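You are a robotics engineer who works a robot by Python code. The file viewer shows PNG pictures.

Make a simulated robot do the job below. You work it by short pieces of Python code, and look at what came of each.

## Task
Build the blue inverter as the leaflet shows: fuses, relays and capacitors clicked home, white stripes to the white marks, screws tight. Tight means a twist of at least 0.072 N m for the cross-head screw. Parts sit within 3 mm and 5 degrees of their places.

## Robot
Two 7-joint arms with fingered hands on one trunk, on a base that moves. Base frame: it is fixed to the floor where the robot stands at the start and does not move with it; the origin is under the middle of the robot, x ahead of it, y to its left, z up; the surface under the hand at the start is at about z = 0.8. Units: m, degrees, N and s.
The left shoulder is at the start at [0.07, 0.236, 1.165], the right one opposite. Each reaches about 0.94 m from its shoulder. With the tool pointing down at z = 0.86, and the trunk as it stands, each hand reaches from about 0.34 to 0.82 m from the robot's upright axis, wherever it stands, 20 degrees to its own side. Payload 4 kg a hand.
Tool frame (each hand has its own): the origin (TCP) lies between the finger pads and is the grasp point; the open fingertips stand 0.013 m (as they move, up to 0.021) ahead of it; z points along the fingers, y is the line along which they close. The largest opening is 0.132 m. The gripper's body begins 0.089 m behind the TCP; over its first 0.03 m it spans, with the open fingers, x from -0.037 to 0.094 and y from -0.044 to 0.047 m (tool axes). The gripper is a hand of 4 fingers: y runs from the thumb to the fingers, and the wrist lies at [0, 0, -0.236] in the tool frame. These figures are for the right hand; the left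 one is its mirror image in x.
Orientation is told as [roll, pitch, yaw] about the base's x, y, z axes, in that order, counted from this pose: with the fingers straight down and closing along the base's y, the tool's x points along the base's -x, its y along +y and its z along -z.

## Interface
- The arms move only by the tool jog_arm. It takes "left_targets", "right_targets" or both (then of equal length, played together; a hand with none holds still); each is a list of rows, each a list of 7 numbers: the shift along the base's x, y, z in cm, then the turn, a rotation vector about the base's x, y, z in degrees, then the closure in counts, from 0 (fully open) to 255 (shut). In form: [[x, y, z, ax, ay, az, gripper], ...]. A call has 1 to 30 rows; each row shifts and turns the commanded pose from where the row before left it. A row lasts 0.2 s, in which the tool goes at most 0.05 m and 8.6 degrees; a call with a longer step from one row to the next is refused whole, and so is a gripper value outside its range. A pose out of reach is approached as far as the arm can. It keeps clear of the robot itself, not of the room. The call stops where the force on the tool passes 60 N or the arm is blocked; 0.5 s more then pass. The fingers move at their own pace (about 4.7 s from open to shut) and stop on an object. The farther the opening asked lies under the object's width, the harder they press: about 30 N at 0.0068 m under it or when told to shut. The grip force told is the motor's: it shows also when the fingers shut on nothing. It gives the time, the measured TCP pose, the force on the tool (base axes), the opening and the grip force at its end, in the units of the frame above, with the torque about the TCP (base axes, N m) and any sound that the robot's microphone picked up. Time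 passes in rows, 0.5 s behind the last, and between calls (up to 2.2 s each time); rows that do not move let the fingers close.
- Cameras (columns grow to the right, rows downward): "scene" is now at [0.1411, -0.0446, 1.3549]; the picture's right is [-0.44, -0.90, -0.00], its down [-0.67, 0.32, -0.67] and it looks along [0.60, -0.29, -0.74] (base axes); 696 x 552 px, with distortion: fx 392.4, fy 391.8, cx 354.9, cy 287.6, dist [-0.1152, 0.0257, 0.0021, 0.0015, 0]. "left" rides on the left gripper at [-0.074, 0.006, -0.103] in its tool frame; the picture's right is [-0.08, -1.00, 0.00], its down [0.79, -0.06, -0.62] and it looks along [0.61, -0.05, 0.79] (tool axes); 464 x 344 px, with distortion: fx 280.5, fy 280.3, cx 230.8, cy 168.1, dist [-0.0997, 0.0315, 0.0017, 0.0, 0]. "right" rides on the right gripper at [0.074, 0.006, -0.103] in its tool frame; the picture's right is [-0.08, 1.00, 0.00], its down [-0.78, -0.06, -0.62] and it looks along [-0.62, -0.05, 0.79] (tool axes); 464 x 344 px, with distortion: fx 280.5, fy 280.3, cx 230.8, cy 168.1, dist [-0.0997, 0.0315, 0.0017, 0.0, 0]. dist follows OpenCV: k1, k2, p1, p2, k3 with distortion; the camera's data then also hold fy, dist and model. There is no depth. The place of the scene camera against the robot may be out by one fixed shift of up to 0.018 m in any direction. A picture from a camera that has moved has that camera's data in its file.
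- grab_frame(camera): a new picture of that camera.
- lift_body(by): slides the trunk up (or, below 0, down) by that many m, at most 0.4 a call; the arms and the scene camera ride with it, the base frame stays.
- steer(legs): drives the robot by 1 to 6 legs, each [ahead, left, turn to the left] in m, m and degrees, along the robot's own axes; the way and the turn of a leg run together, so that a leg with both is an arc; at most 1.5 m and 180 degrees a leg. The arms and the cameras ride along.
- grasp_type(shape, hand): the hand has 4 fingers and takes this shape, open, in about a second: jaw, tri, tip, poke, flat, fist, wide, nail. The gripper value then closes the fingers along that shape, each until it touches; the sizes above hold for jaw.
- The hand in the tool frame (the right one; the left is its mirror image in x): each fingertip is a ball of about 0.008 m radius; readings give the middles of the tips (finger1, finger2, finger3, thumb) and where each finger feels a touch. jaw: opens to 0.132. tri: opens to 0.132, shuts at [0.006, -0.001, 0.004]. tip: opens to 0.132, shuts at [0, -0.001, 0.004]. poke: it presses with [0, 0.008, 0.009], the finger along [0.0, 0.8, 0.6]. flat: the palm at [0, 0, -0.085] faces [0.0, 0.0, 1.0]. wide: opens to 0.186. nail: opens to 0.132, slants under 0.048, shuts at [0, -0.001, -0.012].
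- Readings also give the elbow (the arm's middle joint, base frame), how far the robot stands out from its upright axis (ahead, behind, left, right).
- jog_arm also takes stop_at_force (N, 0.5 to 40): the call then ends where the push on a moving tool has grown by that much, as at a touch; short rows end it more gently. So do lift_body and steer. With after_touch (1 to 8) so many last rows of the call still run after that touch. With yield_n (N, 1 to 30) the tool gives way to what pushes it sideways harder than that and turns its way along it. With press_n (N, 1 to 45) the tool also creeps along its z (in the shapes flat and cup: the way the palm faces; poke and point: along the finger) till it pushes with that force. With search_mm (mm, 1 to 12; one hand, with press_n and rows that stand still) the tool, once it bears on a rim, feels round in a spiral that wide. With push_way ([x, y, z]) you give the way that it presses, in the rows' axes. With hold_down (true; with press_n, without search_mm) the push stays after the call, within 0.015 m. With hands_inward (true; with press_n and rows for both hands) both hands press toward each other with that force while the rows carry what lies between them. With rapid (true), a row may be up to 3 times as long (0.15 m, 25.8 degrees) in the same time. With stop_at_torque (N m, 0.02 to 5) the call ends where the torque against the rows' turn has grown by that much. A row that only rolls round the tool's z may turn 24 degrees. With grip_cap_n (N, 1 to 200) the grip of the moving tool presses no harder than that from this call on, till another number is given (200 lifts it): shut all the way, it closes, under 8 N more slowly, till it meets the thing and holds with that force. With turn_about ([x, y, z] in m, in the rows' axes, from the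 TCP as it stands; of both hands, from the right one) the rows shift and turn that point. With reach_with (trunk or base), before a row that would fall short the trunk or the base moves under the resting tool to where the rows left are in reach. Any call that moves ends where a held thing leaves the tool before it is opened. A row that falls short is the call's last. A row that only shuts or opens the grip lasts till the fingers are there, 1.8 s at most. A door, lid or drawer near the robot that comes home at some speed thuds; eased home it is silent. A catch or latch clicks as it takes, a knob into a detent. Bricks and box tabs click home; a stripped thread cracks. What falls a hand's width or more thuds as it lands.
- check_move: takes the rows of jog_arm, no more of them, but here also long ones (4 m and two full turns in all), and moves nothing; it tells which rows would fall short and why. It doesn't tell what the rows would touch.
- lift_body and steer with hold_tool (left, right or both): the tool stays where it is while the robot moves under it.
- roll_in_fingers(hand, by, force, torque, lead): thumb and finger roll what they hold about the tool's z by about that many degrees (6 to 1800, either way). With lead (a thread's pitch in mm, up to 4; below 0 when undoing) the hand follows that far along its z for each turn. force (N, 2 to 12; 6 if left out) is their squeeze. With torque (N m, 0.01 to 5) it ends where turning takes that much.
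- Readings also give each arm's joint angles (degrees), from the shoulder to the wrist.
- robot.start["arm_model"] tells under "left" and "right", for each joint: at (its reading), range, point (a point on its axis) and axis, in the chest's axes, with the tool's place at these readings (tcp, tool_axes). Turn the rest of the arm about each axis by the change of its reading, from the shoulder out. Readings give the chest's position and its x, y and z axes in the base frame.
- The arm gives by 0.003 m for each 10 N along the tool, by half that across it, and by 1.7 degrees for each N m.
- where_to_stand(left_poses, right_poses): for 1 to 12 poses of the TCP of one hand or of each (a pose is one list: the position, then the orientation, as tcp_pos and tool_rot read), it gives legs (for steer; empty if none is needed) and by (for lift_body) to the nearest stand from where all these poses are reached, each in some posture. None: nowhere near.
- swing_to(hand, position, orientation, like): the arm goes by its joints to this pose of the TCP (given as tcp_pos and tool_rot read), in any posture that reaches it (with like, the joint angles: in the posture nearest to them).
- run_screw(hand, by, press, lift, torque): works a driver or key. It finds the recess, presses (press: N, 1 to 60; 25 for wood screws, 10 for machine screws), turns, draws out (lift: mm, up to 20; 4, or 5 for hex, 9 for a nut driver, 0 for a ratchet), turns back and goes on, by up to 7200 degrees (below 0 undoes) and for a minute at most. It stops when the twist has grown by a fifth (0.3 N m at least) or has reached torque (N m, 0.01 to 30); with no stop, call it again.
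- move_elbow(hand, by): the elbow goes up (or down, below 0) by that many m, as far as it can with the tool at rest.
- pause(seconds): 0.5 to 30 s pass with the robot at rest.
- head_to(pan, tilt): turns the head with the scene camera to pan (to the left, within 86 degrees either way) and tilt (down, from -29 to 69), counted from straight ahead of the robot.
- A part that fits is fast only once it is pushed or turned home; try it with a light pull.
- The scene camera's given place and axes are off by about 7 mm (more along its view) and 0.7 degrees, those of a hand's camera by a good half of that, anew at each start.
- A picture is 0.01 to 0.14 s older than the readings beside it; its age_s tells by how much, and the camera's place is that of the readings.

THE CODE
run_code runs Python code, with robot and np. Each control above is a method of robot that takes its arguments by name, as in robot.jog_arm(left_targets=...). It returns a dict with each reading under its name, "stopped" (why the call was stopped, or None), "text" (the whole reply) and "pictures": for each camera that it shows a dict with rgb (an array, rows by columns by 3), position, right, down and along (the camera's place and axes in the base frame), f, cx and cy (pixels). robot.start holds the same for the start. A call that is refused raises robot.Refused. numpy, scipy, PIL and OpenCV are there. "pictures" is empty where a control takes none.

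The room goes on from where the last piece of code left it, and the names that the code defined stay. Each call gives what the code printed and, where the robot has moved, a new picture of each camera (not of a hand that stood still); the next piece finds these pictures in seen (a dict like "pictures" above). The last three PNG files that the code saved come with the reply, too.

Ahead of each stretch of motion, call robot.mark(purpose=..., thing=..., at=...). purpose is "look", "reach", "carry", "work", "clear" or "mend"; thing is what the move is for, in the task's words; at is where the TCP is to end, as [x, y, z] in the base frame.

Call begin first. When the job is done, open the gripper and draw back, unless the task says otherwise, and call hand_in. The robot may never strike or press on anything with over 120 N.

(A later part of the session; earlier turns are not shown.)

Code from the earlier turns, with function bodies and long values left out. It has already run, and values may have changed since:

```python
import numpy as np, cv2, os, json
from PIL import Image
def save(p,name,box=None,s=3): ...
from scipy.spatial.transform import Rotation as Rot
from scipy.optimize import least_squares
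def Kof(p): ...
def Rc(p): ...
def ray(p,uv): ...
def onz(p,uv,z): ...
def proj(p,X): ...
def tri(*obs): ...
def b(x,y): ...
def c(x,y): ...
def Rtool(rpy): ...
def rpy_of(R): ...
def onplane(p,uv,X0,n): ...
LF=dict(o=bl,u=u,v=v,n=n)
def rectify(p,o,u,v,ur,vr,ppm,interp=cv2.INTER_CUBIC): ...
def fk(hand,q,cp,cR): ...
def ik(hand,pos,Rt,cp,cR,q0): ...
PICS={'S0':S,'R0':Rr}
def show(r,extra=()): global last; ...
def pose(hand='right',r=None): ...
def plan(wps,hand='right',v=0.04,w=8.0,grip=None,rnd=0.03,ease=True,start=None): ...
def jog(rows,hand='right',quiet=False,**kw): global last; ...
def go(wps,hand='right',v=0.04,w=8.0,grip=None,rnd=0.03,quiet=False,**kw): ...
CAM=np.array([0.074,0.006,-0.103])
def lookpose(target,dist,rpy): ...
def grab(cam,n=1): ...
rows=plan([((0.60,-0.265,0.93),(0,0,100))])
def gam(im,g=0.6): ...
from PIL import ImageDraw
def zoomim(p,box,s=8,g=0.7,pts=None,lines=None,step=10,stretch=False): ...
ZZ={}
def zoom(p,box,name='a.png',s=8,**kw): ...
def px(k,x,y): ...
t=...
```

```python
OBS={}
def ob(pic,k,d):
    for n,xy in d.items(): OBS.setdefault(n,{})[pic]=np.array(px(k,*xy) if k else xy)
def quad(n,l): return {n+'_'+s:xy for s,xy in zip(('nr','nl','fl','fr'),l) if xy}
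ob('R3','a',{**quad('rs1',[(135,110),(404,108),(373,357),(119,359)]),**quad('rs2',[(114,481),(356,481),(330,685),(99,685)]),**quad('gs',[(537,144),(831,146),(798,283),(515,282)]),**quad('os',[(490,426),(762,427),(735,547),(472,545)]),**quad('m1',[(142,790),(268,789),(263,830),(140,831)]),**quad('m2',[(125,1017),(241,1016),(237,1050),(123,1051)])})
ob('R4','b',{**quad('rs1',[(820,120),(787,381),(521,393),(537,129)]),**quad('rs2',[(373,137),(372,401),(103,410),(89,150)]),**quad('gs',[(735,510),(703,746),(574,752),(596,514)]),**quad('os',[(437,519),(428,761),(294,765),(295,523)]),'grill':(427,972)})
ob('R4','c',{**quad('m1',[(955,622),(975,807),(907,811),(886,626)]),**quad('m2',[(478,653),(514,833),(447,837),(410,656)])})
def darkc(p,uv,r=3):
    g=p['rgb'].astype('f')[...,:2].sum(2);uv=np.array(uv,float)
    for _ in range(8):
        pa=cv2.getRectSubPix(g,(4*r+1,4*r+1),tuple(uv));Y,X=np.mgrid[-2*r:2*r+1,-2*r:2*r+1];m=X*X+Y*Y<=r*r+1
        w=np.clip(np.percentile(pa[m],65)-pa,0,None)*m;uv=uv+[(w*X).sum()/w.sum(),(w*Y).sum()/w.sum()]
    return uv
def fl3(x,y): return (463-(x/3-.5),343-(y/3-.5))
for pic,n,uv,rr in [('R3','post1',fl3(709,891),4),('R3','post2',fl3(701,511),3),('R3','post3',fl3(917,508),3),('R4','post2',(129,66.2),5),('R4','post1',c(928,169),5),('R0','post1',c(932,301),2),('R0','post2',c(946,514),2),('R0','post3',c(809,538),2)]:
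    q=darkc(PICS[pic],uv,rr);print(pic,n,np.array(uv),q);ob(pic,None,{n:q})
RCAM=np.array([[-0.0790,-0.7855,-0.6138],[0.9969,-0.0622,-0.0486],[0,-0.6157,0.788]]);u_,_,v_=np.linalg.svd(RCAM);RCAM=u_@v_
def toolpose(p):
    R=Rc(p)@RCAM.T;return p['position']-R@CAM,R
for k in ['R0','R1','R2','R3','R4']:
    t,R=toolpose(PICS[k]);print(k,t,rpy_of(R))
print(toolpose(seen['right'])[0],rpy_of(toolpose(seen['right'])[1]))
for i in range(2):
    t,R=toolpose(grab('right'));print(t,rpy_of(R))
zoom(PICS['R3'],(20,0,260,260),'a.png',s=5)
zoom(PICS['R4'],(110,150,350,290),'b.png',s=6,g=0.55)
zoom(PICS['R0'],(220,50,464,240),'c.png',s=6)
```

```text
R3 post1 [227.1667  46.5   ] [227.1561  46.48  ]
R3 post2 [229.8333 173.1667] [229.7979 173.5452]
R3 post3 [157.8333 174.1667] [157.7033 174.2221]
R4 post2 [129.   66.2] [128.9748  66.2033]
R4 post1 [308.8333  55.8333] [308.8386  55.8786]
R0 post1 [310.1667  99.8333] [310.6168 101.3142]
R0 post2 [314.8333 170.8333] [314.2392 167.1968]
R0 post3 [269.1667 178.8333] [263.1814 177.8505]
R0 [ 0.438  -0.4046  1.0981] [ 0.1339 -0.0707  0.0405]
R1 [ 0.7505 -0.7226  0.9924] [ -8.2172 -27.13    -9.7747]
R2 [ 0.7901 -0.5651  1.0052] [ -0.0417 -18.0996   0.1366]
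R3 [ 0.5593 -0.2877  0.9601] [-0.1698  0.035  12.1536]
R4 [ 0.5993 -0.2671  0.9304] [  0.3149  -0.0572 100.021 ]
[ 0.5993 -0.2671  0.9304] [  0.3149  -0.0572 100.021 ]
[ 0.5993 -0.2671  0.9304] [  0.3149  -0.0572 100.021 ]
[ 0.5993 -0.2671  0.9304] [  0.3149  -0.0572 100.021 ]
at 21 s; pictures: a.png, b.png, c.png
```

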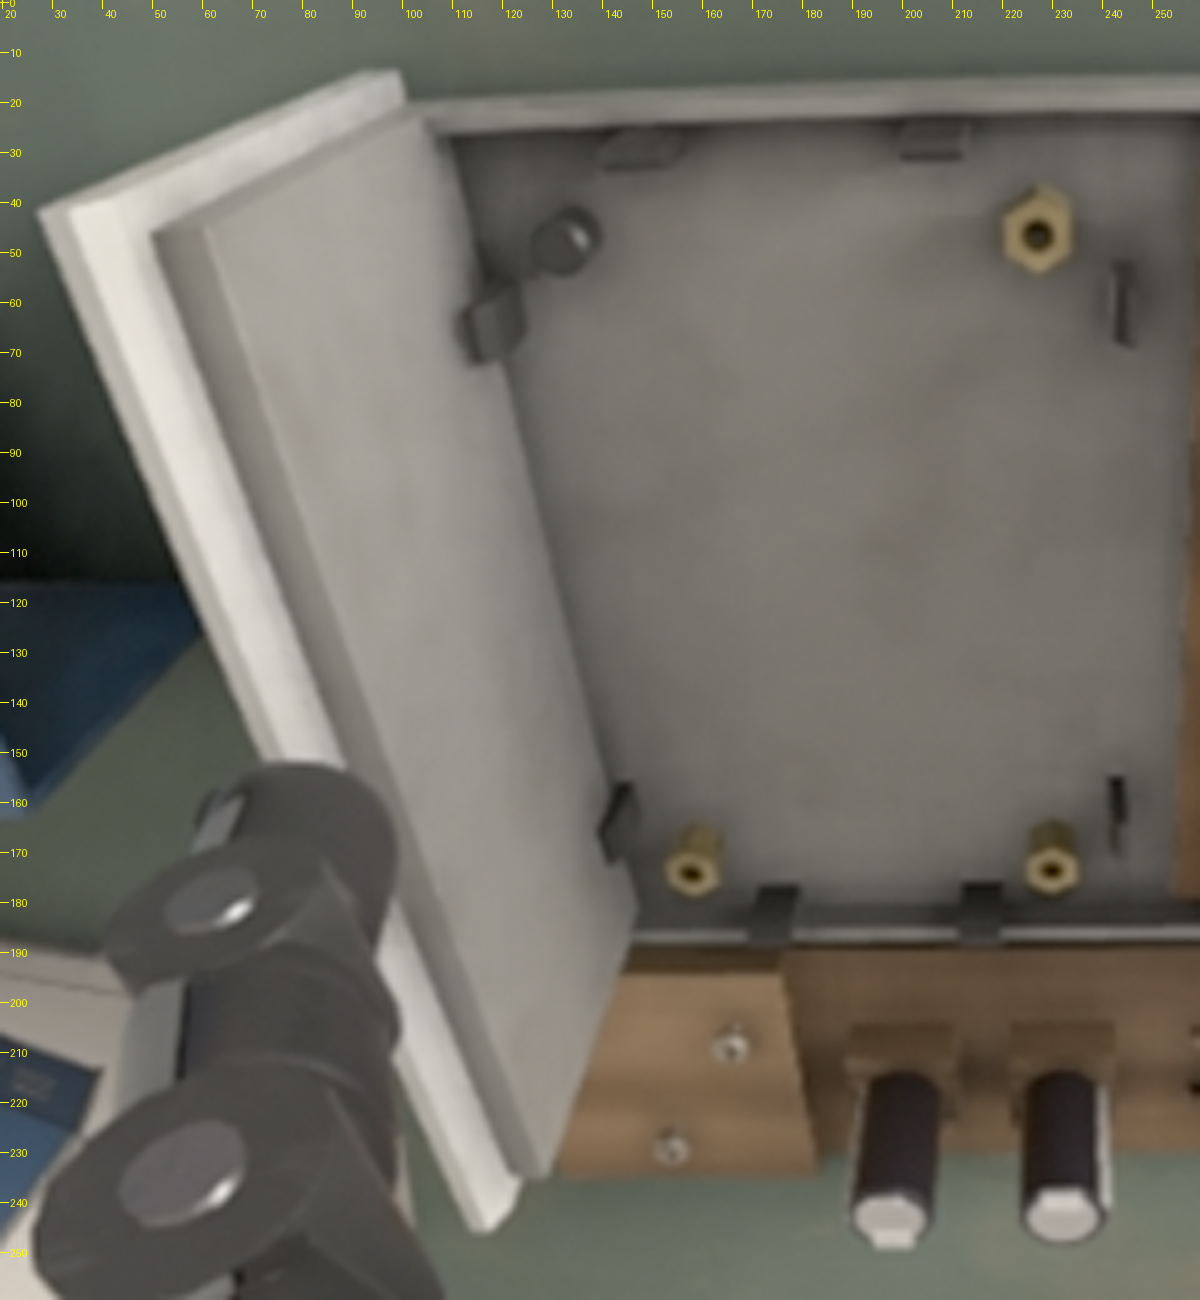

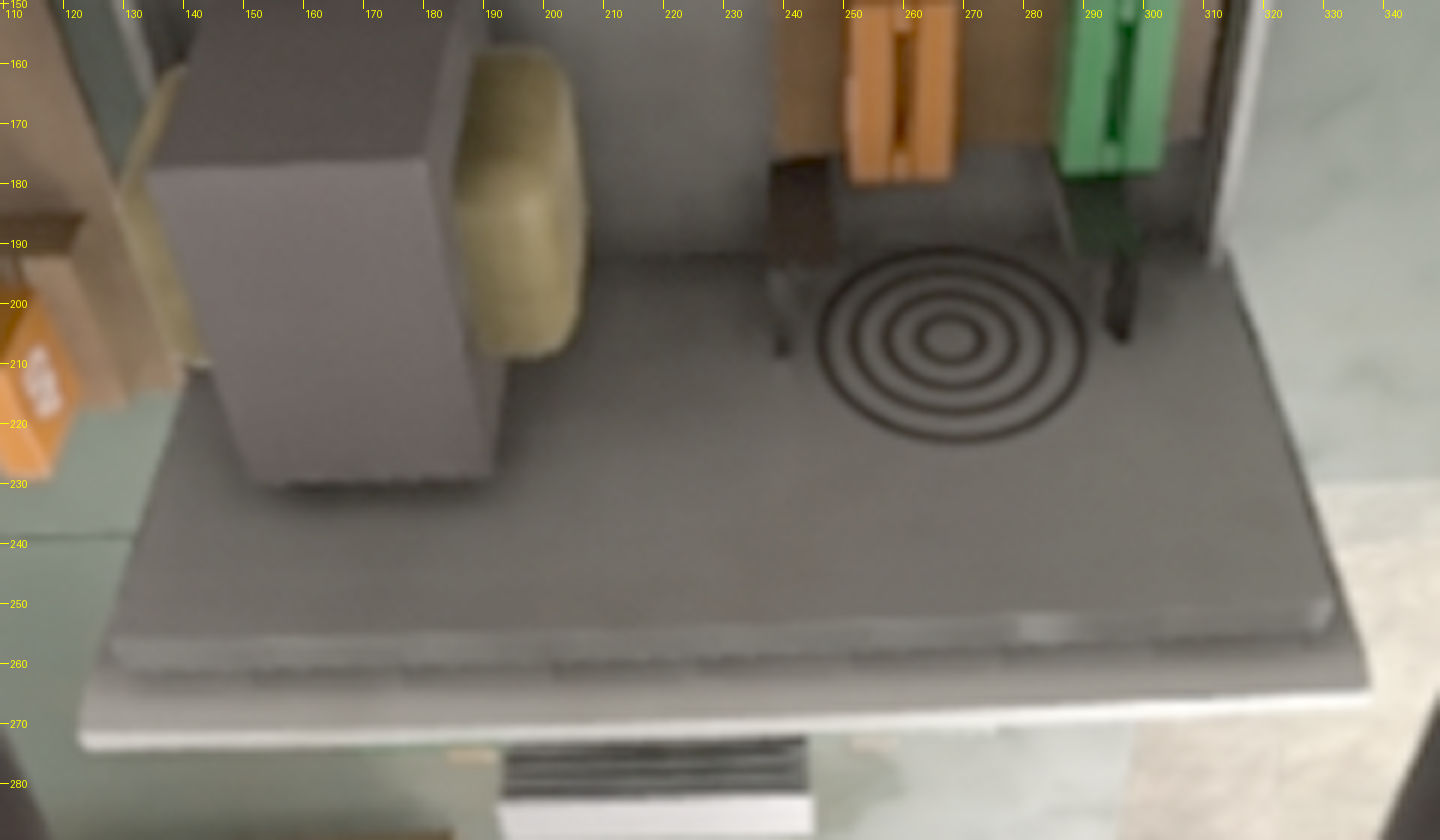

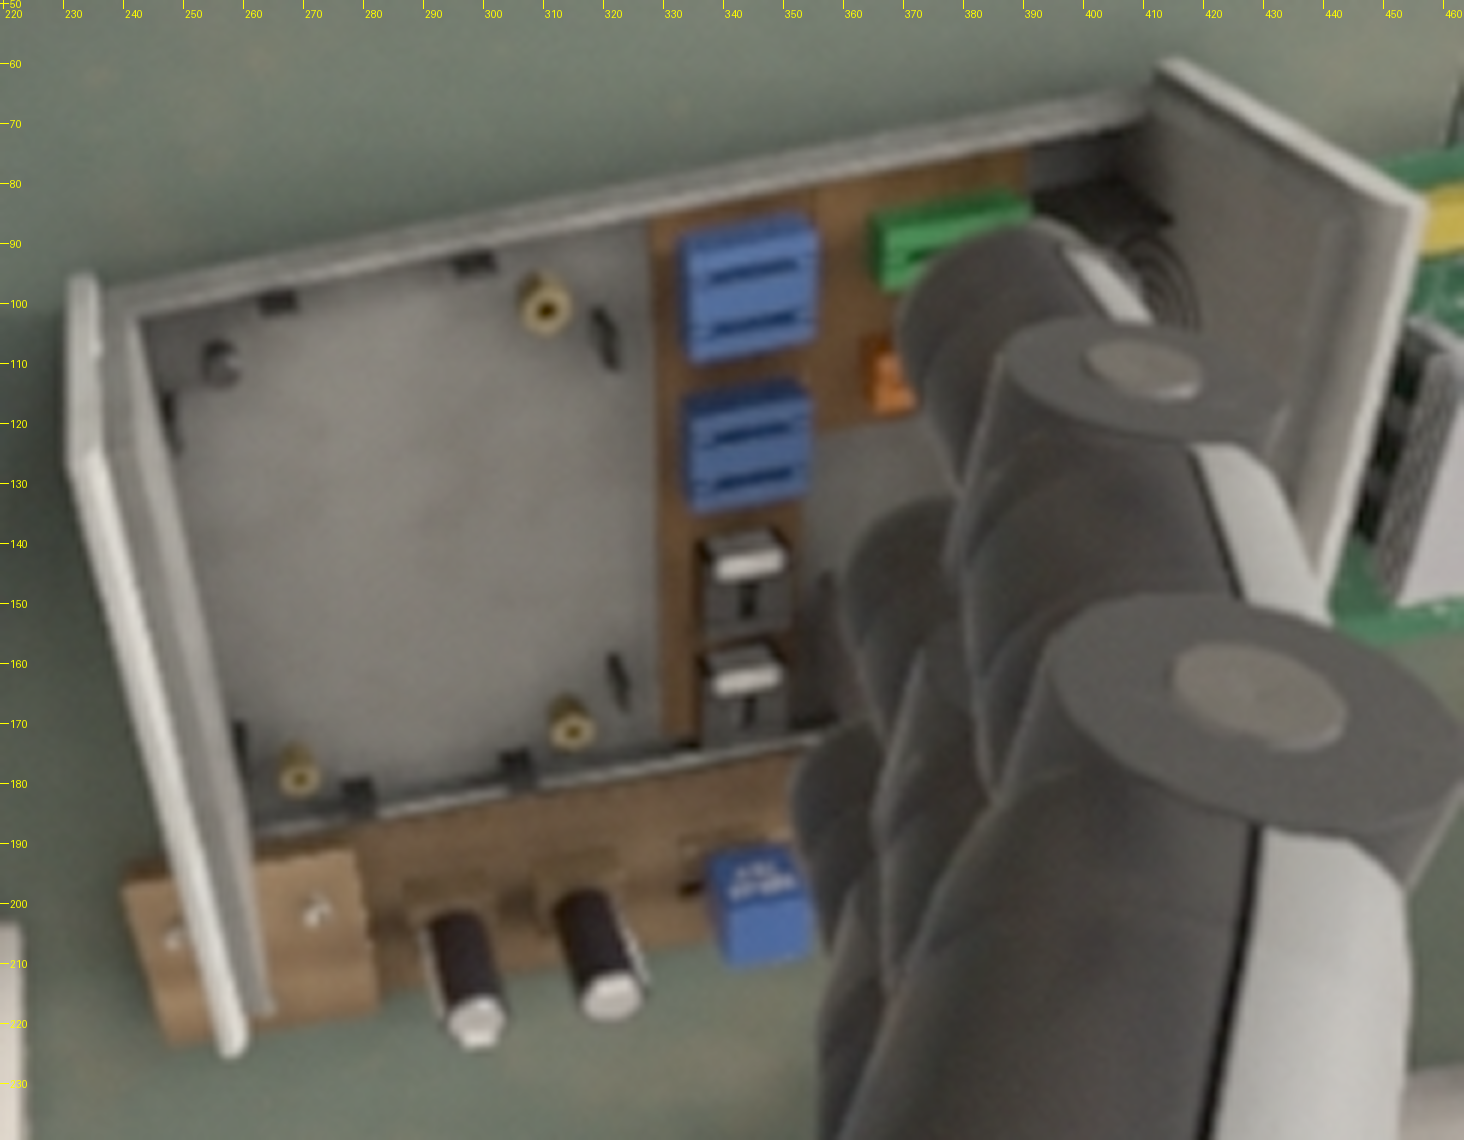

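```python
ob('R0','c',{'post1':(546,309),'post2':(572,731),'post3':(299,778),'sc1':(317,913),'rw_fb':None or (232,1052),**quad('rs1',[(686,255),(818,234),(814,342),(692,363)]),**quad('rs2',[(690,421),(811,401),(808,493),(695,512)])})
del OBS['rw_fb']
ob('R3','a',{'sc1':(731,1048)})
def montage(ims,name,cols=None):
    cols=cols or len(ims);w=max(i.width for i in ims);h=max(i.height for i in ims)
    M=Image.new('RGB',(w*cols,h*(-(-len(ims)//cols))))
    for k,i in enumerate(ims): M.paste(i,((k%cols)*w,(k//cols)*h))
    M.save(name)
def around(p,X,hw,s,**kw):
    u,v=np.round(proj(p,X));return zoomim(p,(u-hw,v-hw,u+hw,v+hw),s,**kw)
montage([around(PICS['S5'],(0.765,-0.27,0.835),22,14),around(PICS['S3'],(0.765,-0.28,0.835),22,14),around(PICS['R3'],(0.765,-0.28,0.835),34,9),zoomim(PICS['R4'],(0,0,110,110),6)],'a.png',2)
ims=[Image.fromarray(rectify(PICS['R1'],LF['o'],LF['u'],LF['v'],(0.33,.43),(0.19,.29),6500)),Image.fromarray(rectify(PICS['R2'],LF['o'],LF['u'],LF['v'],(0.04,.09),(0.125,.175),13000)),Image.fromarray(rectify(PICS['R2'],LF['o'],LF['u'],LF['v'],(0.135,.185),(0.11,.16),13000)),Image.fromarray(rectify(PICS['R2'],LF['o'],LF['u'],LF['v'],(0.14,.19),(0.19,.24),13000))]
montage(ims,'b.png',2)
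```

```text
at 21 s; pictures: a.png, b.png
```

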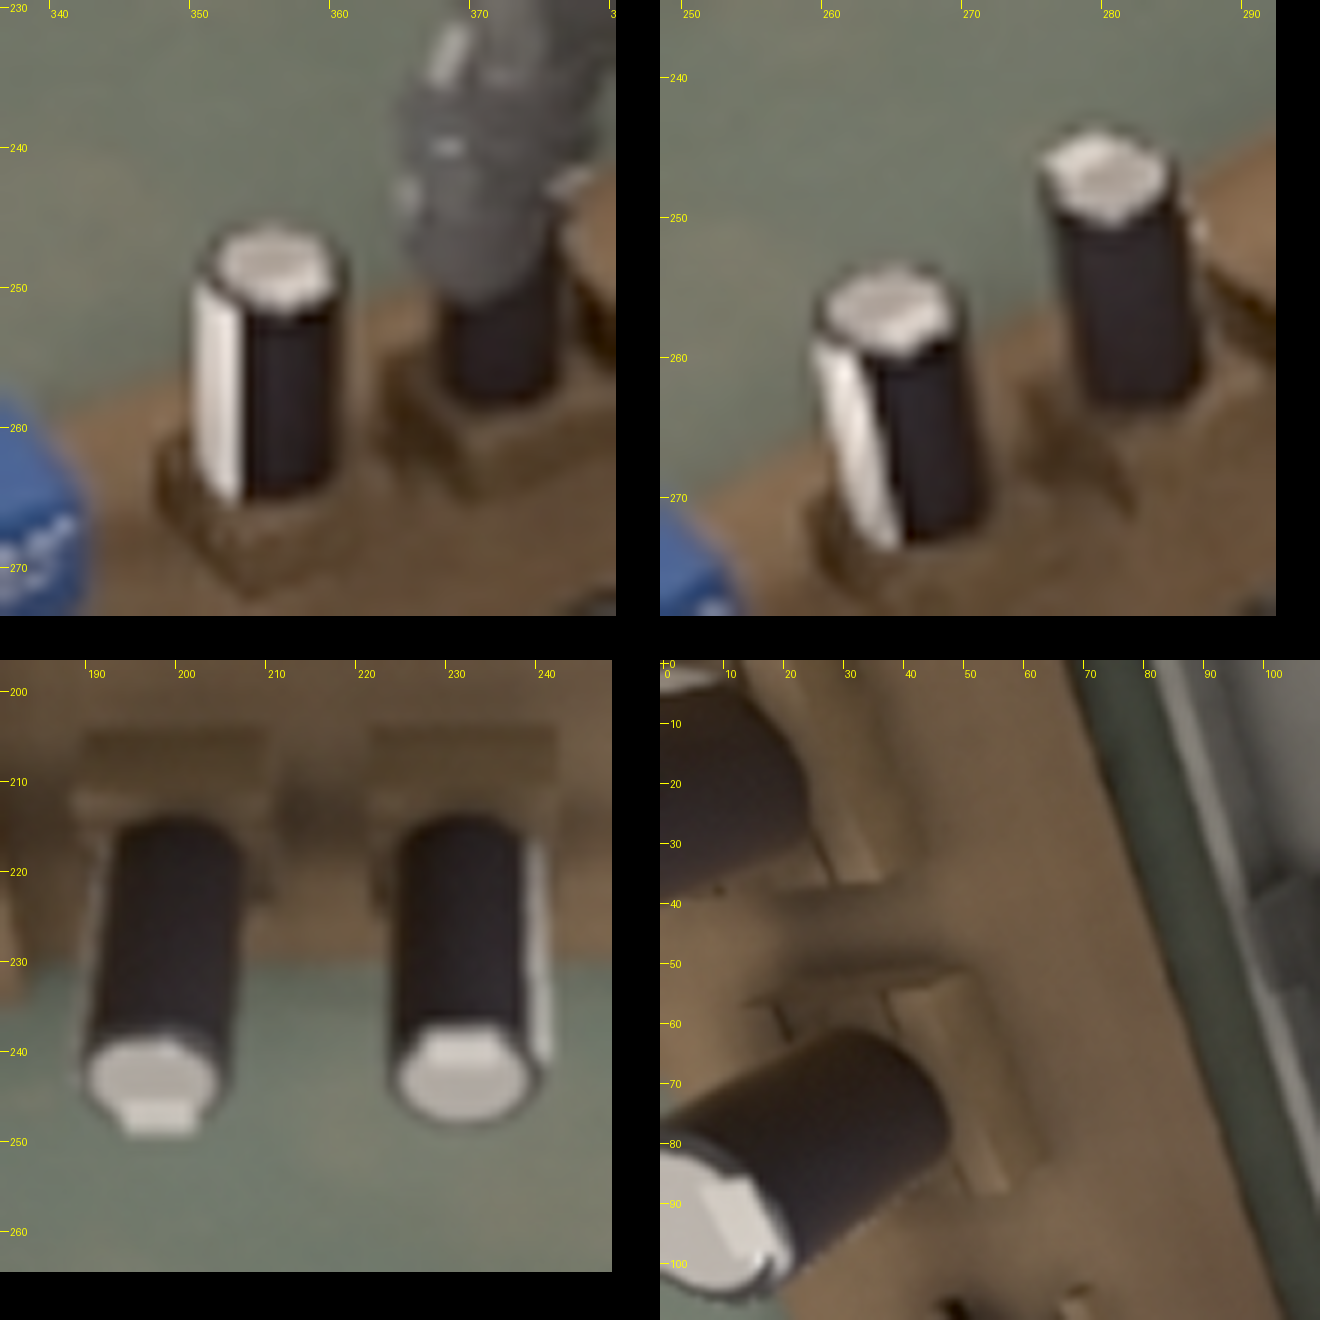

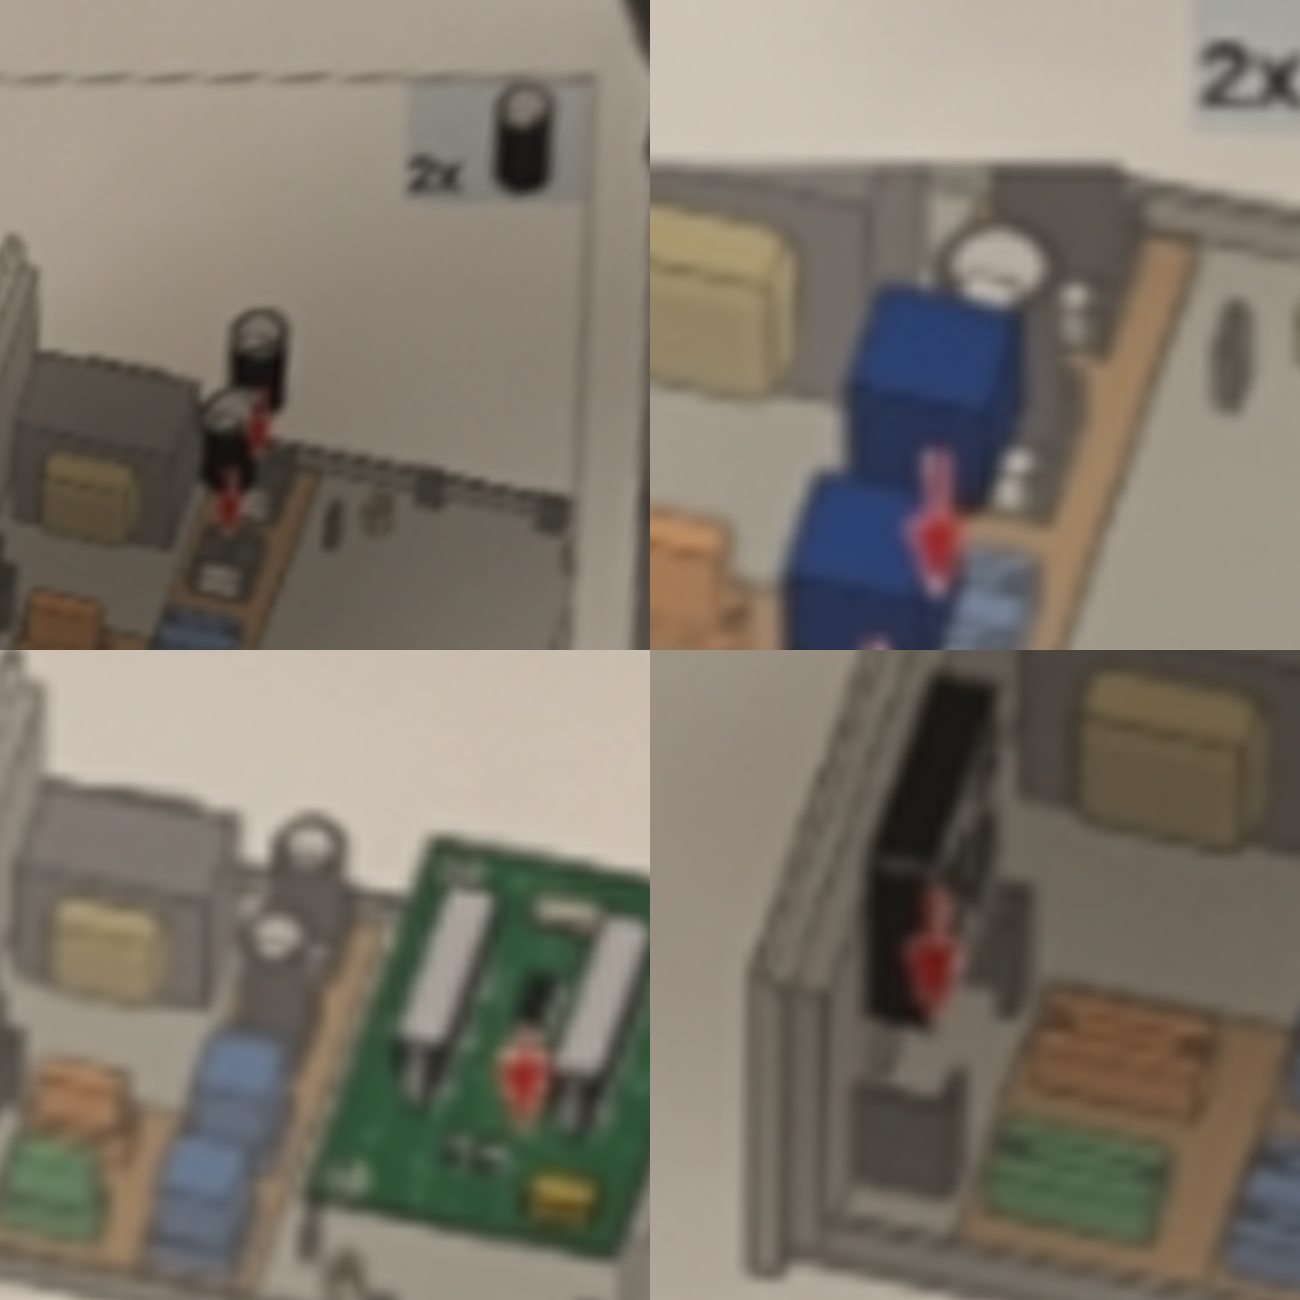

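```python
CAL=np.zeros(6);DEL={}
def adj(p,cal=None,d=None):
    cal=CAL if cal is None else cal;d=np.zeros(6) if d is None else d
    t,R=toolpose(p);t=t+d[:3];R=Rot.from_rotvec(d[3:]).as_matrix()@R
    Rk=R@Rot.from_rotvec(cal[3:]).as_matrix()@RCAM
    q=dict(p);q.update(position=t+R@(CAM+cal[:3]),right=Rk[:,0],down=Rk[:,1],along=Rk[:,2],tool=(t,R));return q
def A(k): return adj(PICS[k],CAL,DEL.get(k))
LEVEL=[['post1','post2','post3'],[a+'_'+s for a in('rs1','rs2') for s in('nr','nl','fl','fr')],[a+'_'+s for a in('gs','os') for s in('nr','nl','fl','fr')],[a+'_'+s for a in('m1','m2') for s in('nr','nl','fl','fr')]]
def BA(verbose=True):
    global CAL,DEL,PT
    names=[n for n in OBS if len(OBS[n])>1];pics=sorted({k for n in names for k in OBS[n]})
    X0=np.array([tri(*[(A(k),uv) for k,uv in OBS[n].items()])[0] for n in names])
    idx={k:[i for i,n in enumerate(names) if k in OBS[n]] for k in pics};uvs={k:np.array([OBS[names[i]][k] for i in idx[k]]) for k in pics}
    def f(x,rep=False):
        cal=x[:6];D=x[6:6+6*len(pics)].reshape(-1,6);X=x[6+6*len(pics):].reshape(-1,3)
        r=[cal[:3]/0.003,cal[3:]/np.radians(0.3),(D[:,:3]/0.0006).ravel(),(D[:,3:]/np.radians(0.1)).ravel()]
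        for k,d in zip(pics,D):
            e=proj(adj(PICS[k],cal,d),X[idx[k]])-uvs[k];r.append(e.ravel()/0.3)
            if rep: print(k,len(idx[k]),'rms',round(float(np.sqrt((e**2).mean())),2),'max',np.abs(e).max().round(1),(d[:3]*1000).round(1),np.degrees(d[3:]).round(2))
        for g in LEVEL:
            z=np.array([X[names.index(n),2] for n in g if n in names])
            if len(z): r.append((z-z.mean())/0.0001)
        return np.concatenate(r)
    s=least_squares(f,np.r_[CAL,np.zeros(6*len(pics)),X0.ravel()],x_scale=1e-3,loss='soft_l1',f_scale=2)
    CAL=s.x[:6];DEL.update(zip(pics,s.x[6:6+6*len(pics)].reshape(-1,6)));PT=dict(zip(names,s.x[6+6*len(pics):].reshape(-1,3)))
    sd=np.sqrt(np.diag(np.linalg.inv(s.jac.T@s.jac)))
    print('cal',(CAL[:3]*1000).round(1),np.degrees(CAL[3:]).round(2),'sd',(sd[:3]*1000).round(1),np.degrees(sd[3:6]).round(2));f(s.x,verbose)
BA()
ex=PT['post2']-PT['post1'];YAW=np.degrees(np.arctan2(ex[1],ex[0]));print(YAW,PT['post1'])
def Rz(a): return Rot.from_euler('z',a,degrees=True).as_matrix()
O=np.r_[PT['post1'][:2],0.8]
def loc(X): return (np.array(X)-O)@Rz(YAW)*1000
def W(x): return O+np.array(x,float)@Rz(YAW).T/1000
for n,X in PT.items(): print(n,loc(X).round(1))
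```

```text
cal [4.4 1.3 0. ] [-0.12  0.01 -0.07] sd [1. 1. 3.] [0.16 0.14 0.24]
R0 12 rms 0.28 max 0.6 [0.1 0.1 0.1] [ 0.   -0.02  0.04]
R3 28 rms 0.17 max 0.4 [-0.1 -0.1 -0.3] [ 0.01  0.03 -0.06]
R4 26 rms 0.14 max 0.4 [ 0.1 -0.1  0.2] [ 0.01 -0.    0.03]
8.528370596194346 [ 0.541  -0.292   0.8212]
rs1_nr [-9.3 33.5 25.9]
rs1_nl [-9.5 64.2 25.9]
rs1_fl [19.5 64.2 25.9]
rs1_fr [19.5 33.4 25.9]
rs2_nr [35.7 33.5 25.9]
rs2_nl [35.6 64.2 25.9]
rs2_fl [64.5 64.2 25.9]
rs2_fr [64.2 33.4 25.9]
gs_nr [-5.7 80.5 25.9]
gs_nl [ -5.9 115.3  25.9]
gs_fl [ 10.  115.3  25.9]
gs_fr [10.2 80.4 25.9]
os_nr [28.1 80.2 25.9]
os_nl [ 28.  115.3  26. ]
os_fl [ 44.3 115.5  25.9]
os_fr [44.  80.2 25.9]
m1_nr [81.3 40.1 25.5]
m1_nl [81.4 57.7 25.5]
m1_fl [87.6 57.7 25.5]
m1_fr [87.3 40.2 25.5]
m2_nr [121.1  40.3  25.5]
m2_nl [121.4  57.8  25.5]
m2_fl [127.5  57.8  25.5]
m2_fr [127.1  40.3  25.5]
post1 [ 0.   0.  21.2]
post2 [135.9   0.   21.2]
post3 [135.5 -80.8  21.2]
sc1 [199.2 -83.3  14.1]
at 21 s; pictures: none, as the robot has not moved
```

```python
def onloc(p,uv,ax,val):
    n=Rz(YAW)[:,ax];x=np.zeros(3);x[ax]=val;return loc(onplane(p,uv,W(x),n))
def circ(c,r,n=(0,0,1)):
    n=np.array(n,float);n/=np.linalg.norm(n);a=np.cross(n,[1,.3,.2]);a/=np.linalg.norm(a);b_=np.cross(n,a);t=np.linspace(0,2*np.pi,33)[:,None]
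    return np.array(c)+r*(np.cos(t)*a+np.sin(t)*b_)
g=tri((A('R3'),(394.3,84.3)),(A('R4'),OBS['grill']['R4']));print('grill',loc(g[0]),g[1])
g=tri((A('R3'),(406.3,52)),(A('R4'),(296.5,206.5)));print('guide near tip',loc(g[0]),g[1])
zoom(PICS['R3'],(345,25,425,125),'a.png',s=11,g=0.6,stretch=(0,70))
zoom(PICS['R4'],(225,165,315,225),'b.png',s=14,g=0.6,stretch=(0,80))
p=A('R4');t,R=p['tool'];ls=[circ(t+R@np.array(x),0.008,t+R@np.array(x)-p['position']) for x in last['right_fingertips']]
montage([zoomim(PICS['R3'],(280,250,330,305),12,g=.55),zoomim(p,(20,70,464,280),2,lines=ls),around(PICS['S5'],(0.85,-0.125,0.825),22,14,g=.55),around(PICS['S3'],(0.85,-0.125,0.825),22,14,g=.55)],'c.png',2)
```

```text
grill [ 28.0571 144.469   33.7257] [array([-0.1, -0.1]), array([-0. ,  0.1])]
guide near tip [ -0.4583 143.8134  36.9245] [array([-0.1, -0.1]), array([-0.1,  0.1])]
at 21 s; pictures: a.png, b.png, c.png
```

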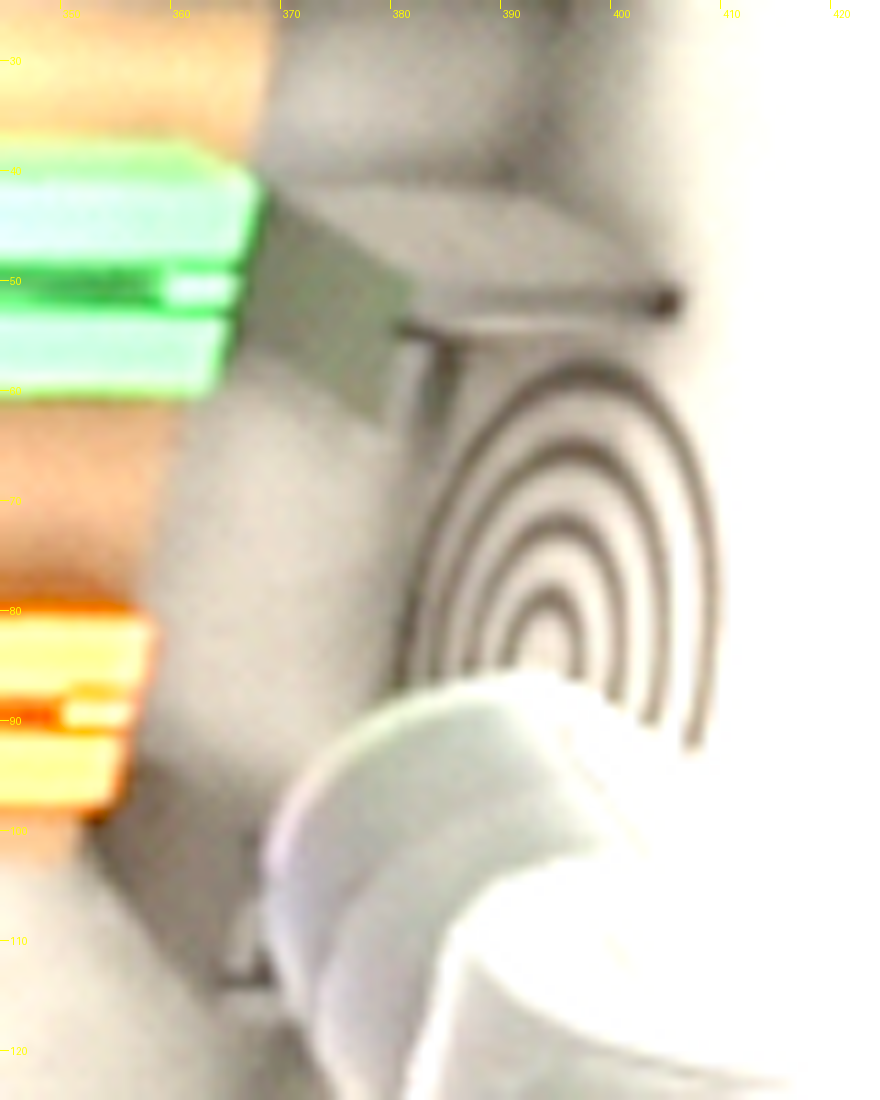

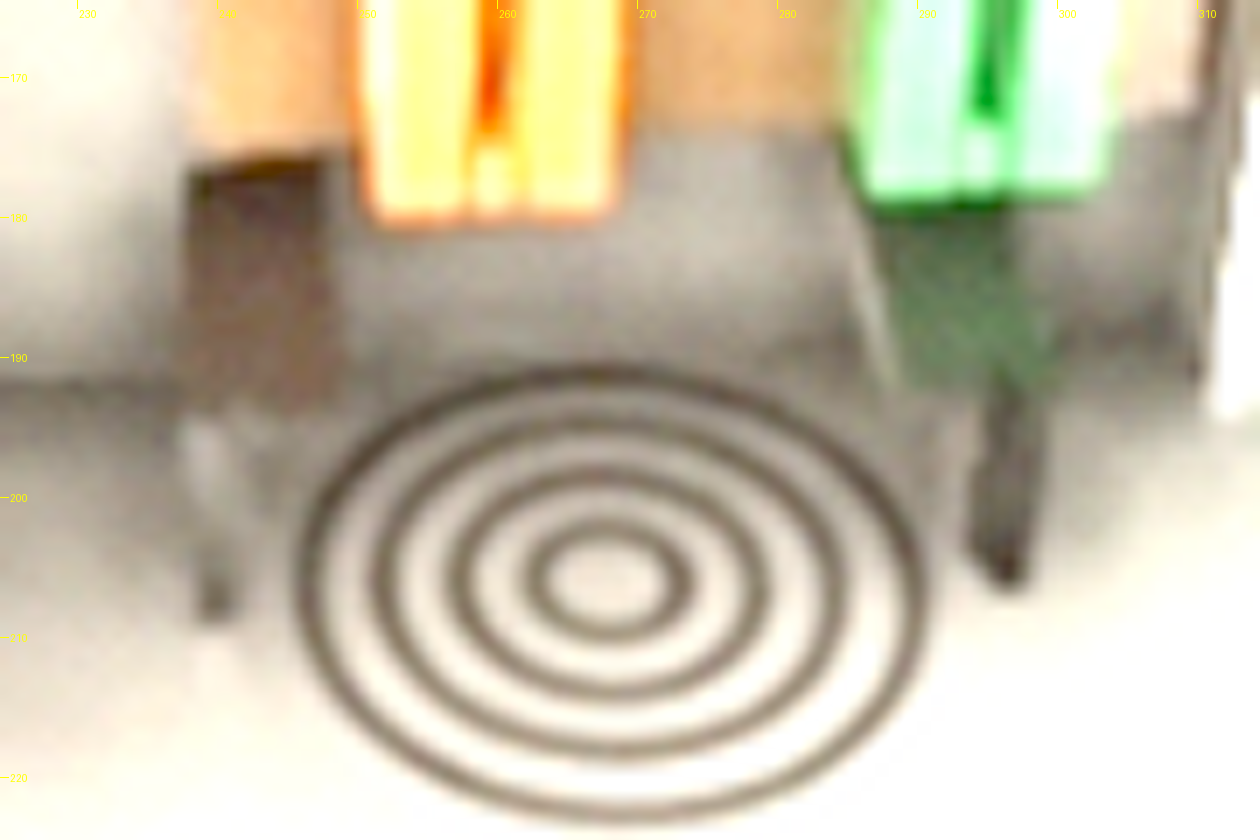

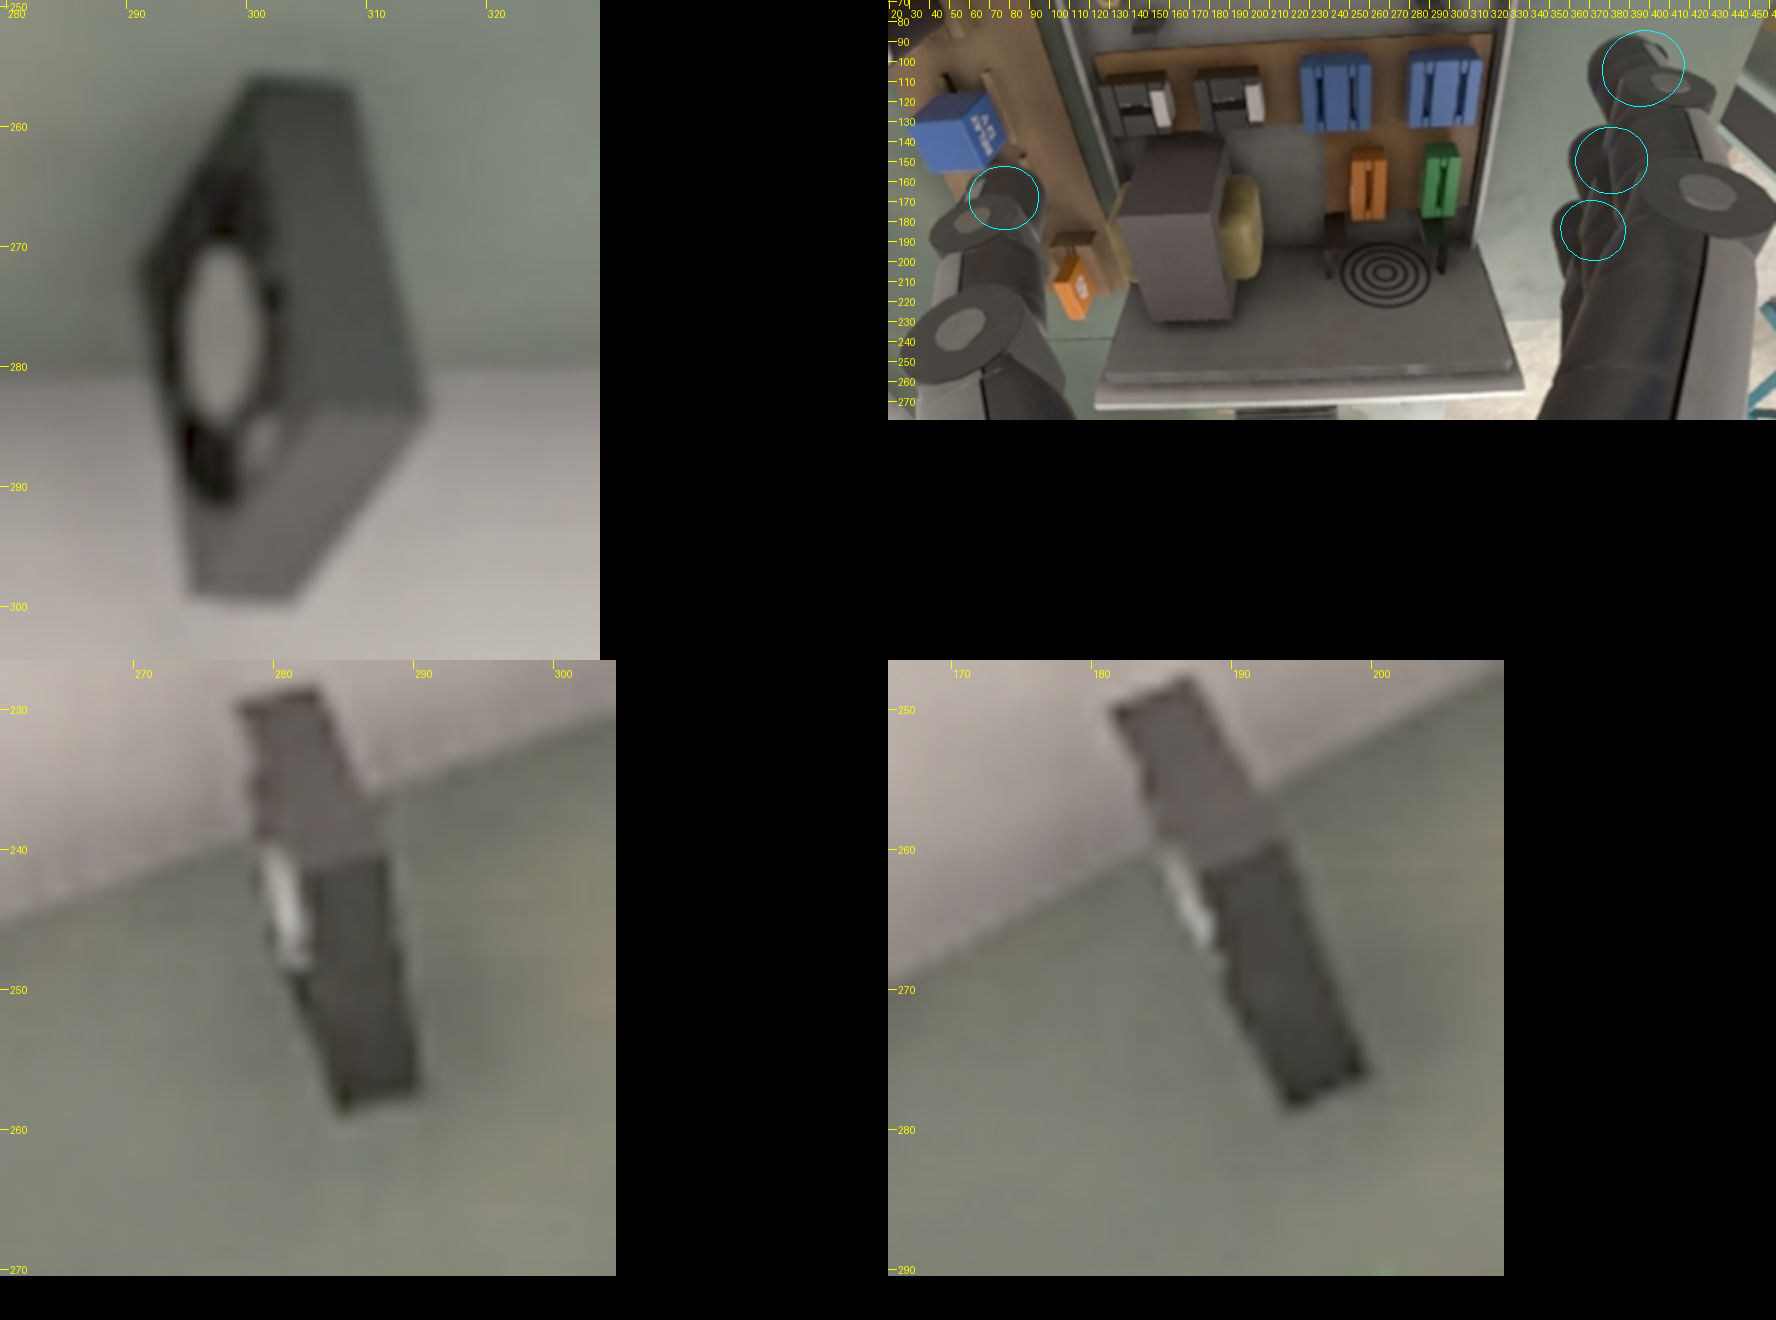

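```python
p=A('R3')
for n,uv in [('guide lip outer near',(381.8,50.3)),('lip outer far',(378.8,63.6)),('lip in',(383,64)),('inner corner',(386,55))]: print(n,onloc(p,uv,2,36.5))
p=A('R4')
for uv in [(237.2,194.5),(249,194),(289,192.3),(299.5,192),(239.8,208.8),(296.5,206.5)]: print(uv,onloc(p,uv,2,36.5))
print('lip foot',onloc(p,(243,176.3),2,8.7),'wall foot',onloc(p,(228,191.8),1,144.7))
print('inner wall top',onloc(p,px('b',0,0) if 0 else (129,256.5),1,144.7),onloc(p,(330,249),1,144.7))
for z in (95,98,101): print('outer top',onloc(p,(122.5,273.5),2,z),onloc(p,(337.7,266.3),2,z))
print('transformer',onloc(p,(135.5,178.3),2,58),onloc(p,(180,176),2,58),onloc(p,(191,228.5),2,58),tri((p,(180,176)),(A('R3'),(310.5,174.3))))
print(loc(tri((p,(180,176)),(A('R3'),(310.5,174.3)))[0]))
p=A('R3')
for z in (2,4):
    a=onloc(p,(299.9,255.7),2,z);b_=onloc(p,(308.9,256.3),2,z);print('fan foot',a,b_)
    t1=onloc(p,(305.3,283.7),0,a[0]);t2=onloc(p,(315.4,284),0,b_[0]);print('top',t1,t2,onloc(p,(294.9,299.3),2,t1[2]),onloc(p,(304.2,300),2,t1[2]))
    print('table edge',onloc(p,(285,281),2,z),onloc(p,(180,281),2,z))
print('rw outer foot',loc(tri((p,(99.3,13.5)),(A('R0'),(235.3,95.3)))[0]),'rw top near in',loc(tri((p,(39.5,39.8)),(A('R0'),(236,124.5)))[0]))
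ux=-Rz(YAW)[:,1];uz=np.array([0,0,1.])
ims=[]
for k in ['R3','S5','S3','R0']:
    q=A(k) if k[0]=='R' else PICS[k]
    im=rectify(q,W((360,0,0)),ux,uz,(-0.3,0.15),(0,0.16),2500).astype('f').mean(2)
    hp=cv2.GaussianBlur(im,(0,0),3)-cv2.GaussianBlur(im,(0,0),25)
    ims.append(Image.fromarray(np.clip(128+hp*30,0,255).astype('uint8')))
montage(ims,'a.png',1)
```

```text
guide lip outer near [ -1.1489 123.3903  36.5   ]
lip outer far [  9.5456 123.9313  36.5   ]
lip in [  9.8072 127.5895  36.5   ]
inner corner [  2.4796 127.9608  36.5   ]
(237.2, 194.5) [ 58.5534 123.8363  36.5   ]
(249, 194) [ 47.1786 123.8501  36.5   ]
(289, 192.3) [  8.5874 123.9649  36.5   ]
(299.5, 192) [ -1.6128 124.2075  36.5   ]
(239.8, 208.8) [ 56.6629 143.7878  36.5   ]
(296.5, 206.5) [ -0.6228 144.116   36.5   ]
lip foot [ 51.8168 124.4969   8.7   ] wall foot [ 68.6358 144.7      9.5957]
inner wall top [156.8678 144.7     88.9199] [-20.3929 144.7     88.7342]
outer top [166.6098 162.295   95.    ] [-28.9666 162.7296  95.    ]
outer top [164.2307 157.4236  98.    ] [-27.1126 157.8489  98.    ]
outer top [161.8517 152.5523 101.    ] [-25.2587 152.9681 101.    ]
transformer [141.3733  80.5346  58.    ] [104.0573  80.1914  58.    ] [104.3104 145.8076  58.    ] (array([ 0.631 , -0.2032,  0.8651]), [array([-0. ,  0.1]), array([-0.1, -0.1])])
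[102.2025  74.522   65.0707]
fan foot [321.0822 107.7923   2.    ] [323.2937 122.6041   2.    ]
top [321.0822 106.9291  50.3428] [323.2937 122.338   50.032 ] [368.0696  98.0383  50.3428] [371.2051 113.265   50.3428]
table edge [396.8763  92.461    2.    ] [394.0509 -92.6035   2.    ]
fan foot [318.1592 106.9979   4.    ] [320.3536 121.6961   4.    ]
top [318.1592 106.1413  51.9721] [320.3536 121.432   51.6636] [364.7862  97.3187  51.9721] [367.8976 112.4285  51.9721]
table edge [393.372   91.7842   4.    ] [390.5682 -91.8611   4.    ]
rw outer foot [ -26.6366 -107.2307    5.6467] rw top near in [ -26.5514 -108.0681   95.016 ]
at 21 s; pictures: a.png
```

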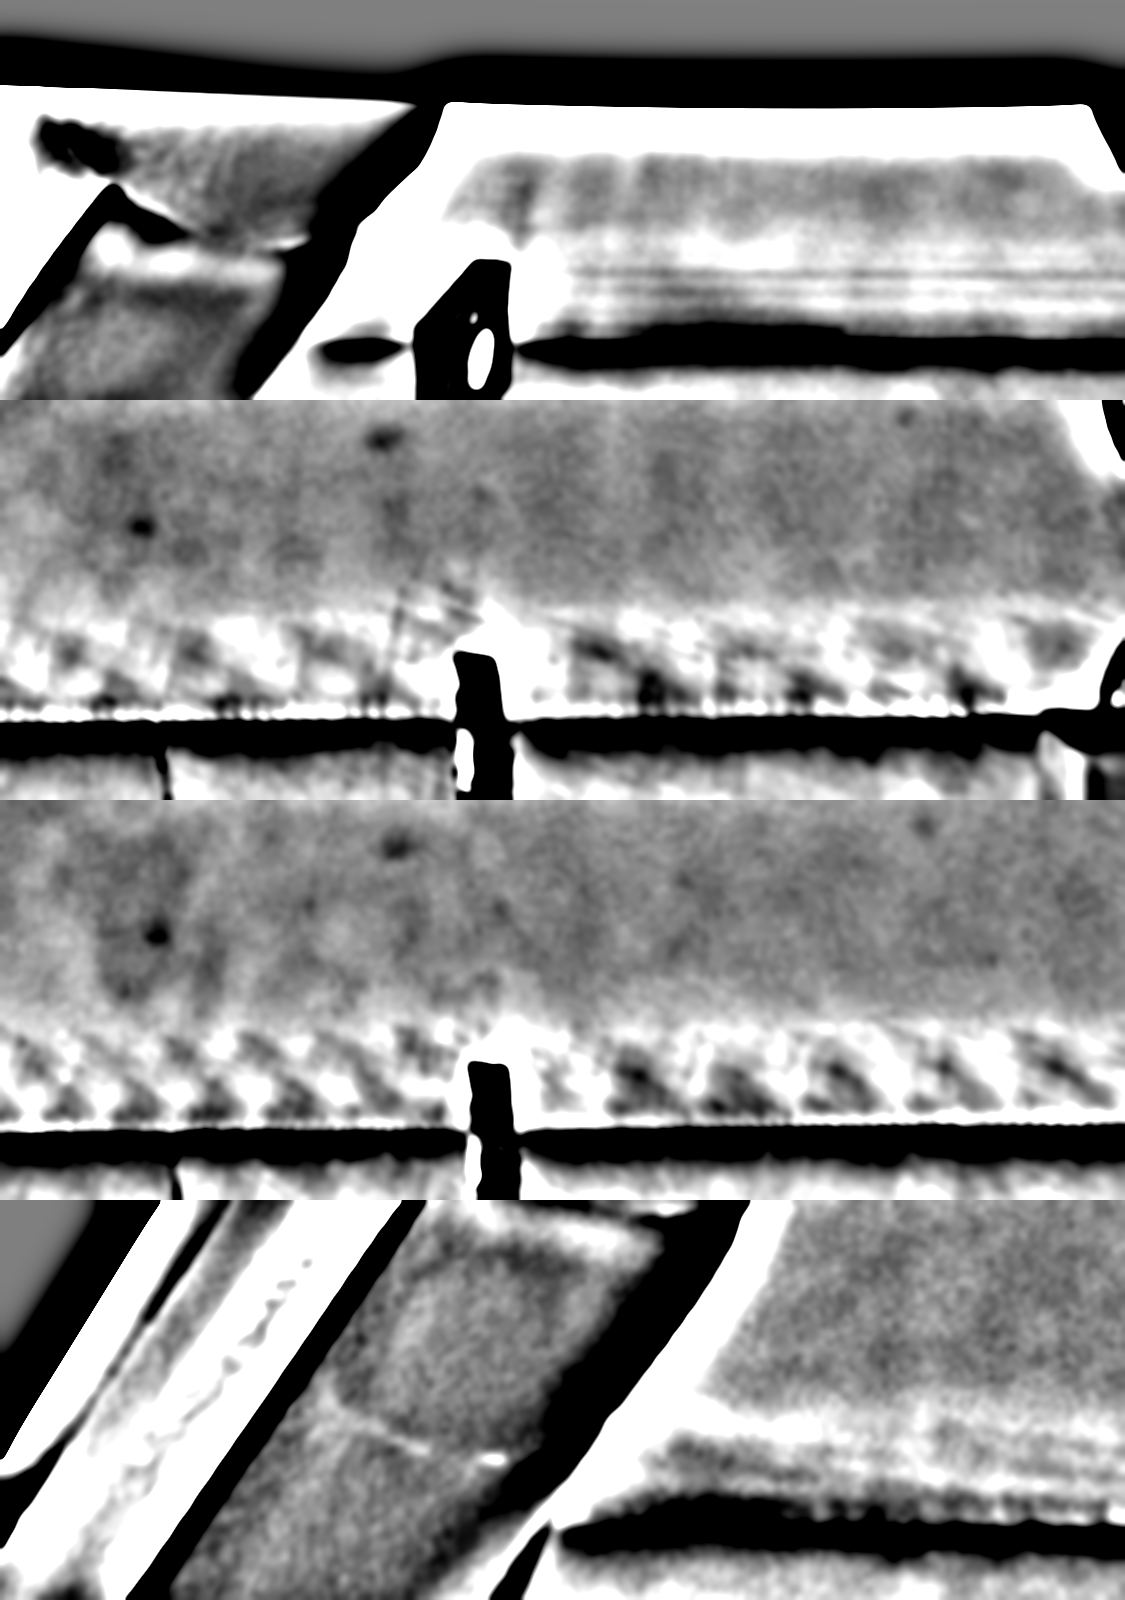

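```python
montage([zoomim(PICS['S0'],(470,0,530,70),8,stretch=(25,100),g=1),zoomim(PICS['R1'],(120,295,190,344),8,stretch=(20,90),g=1),zoomim(PICS['S2'],(390,0,450,95),6,stretch=(15,90),g=1)],'a.png')
print(onloc(A('R1'),(0,8),2,3),onloc(A('R1'),(92,65),2,3))
```

```text
[  85.0701 -717.1089    3.    ] [ 185.8109 -691.6225    3.    ]
at 21 s; pictures: a.png
```

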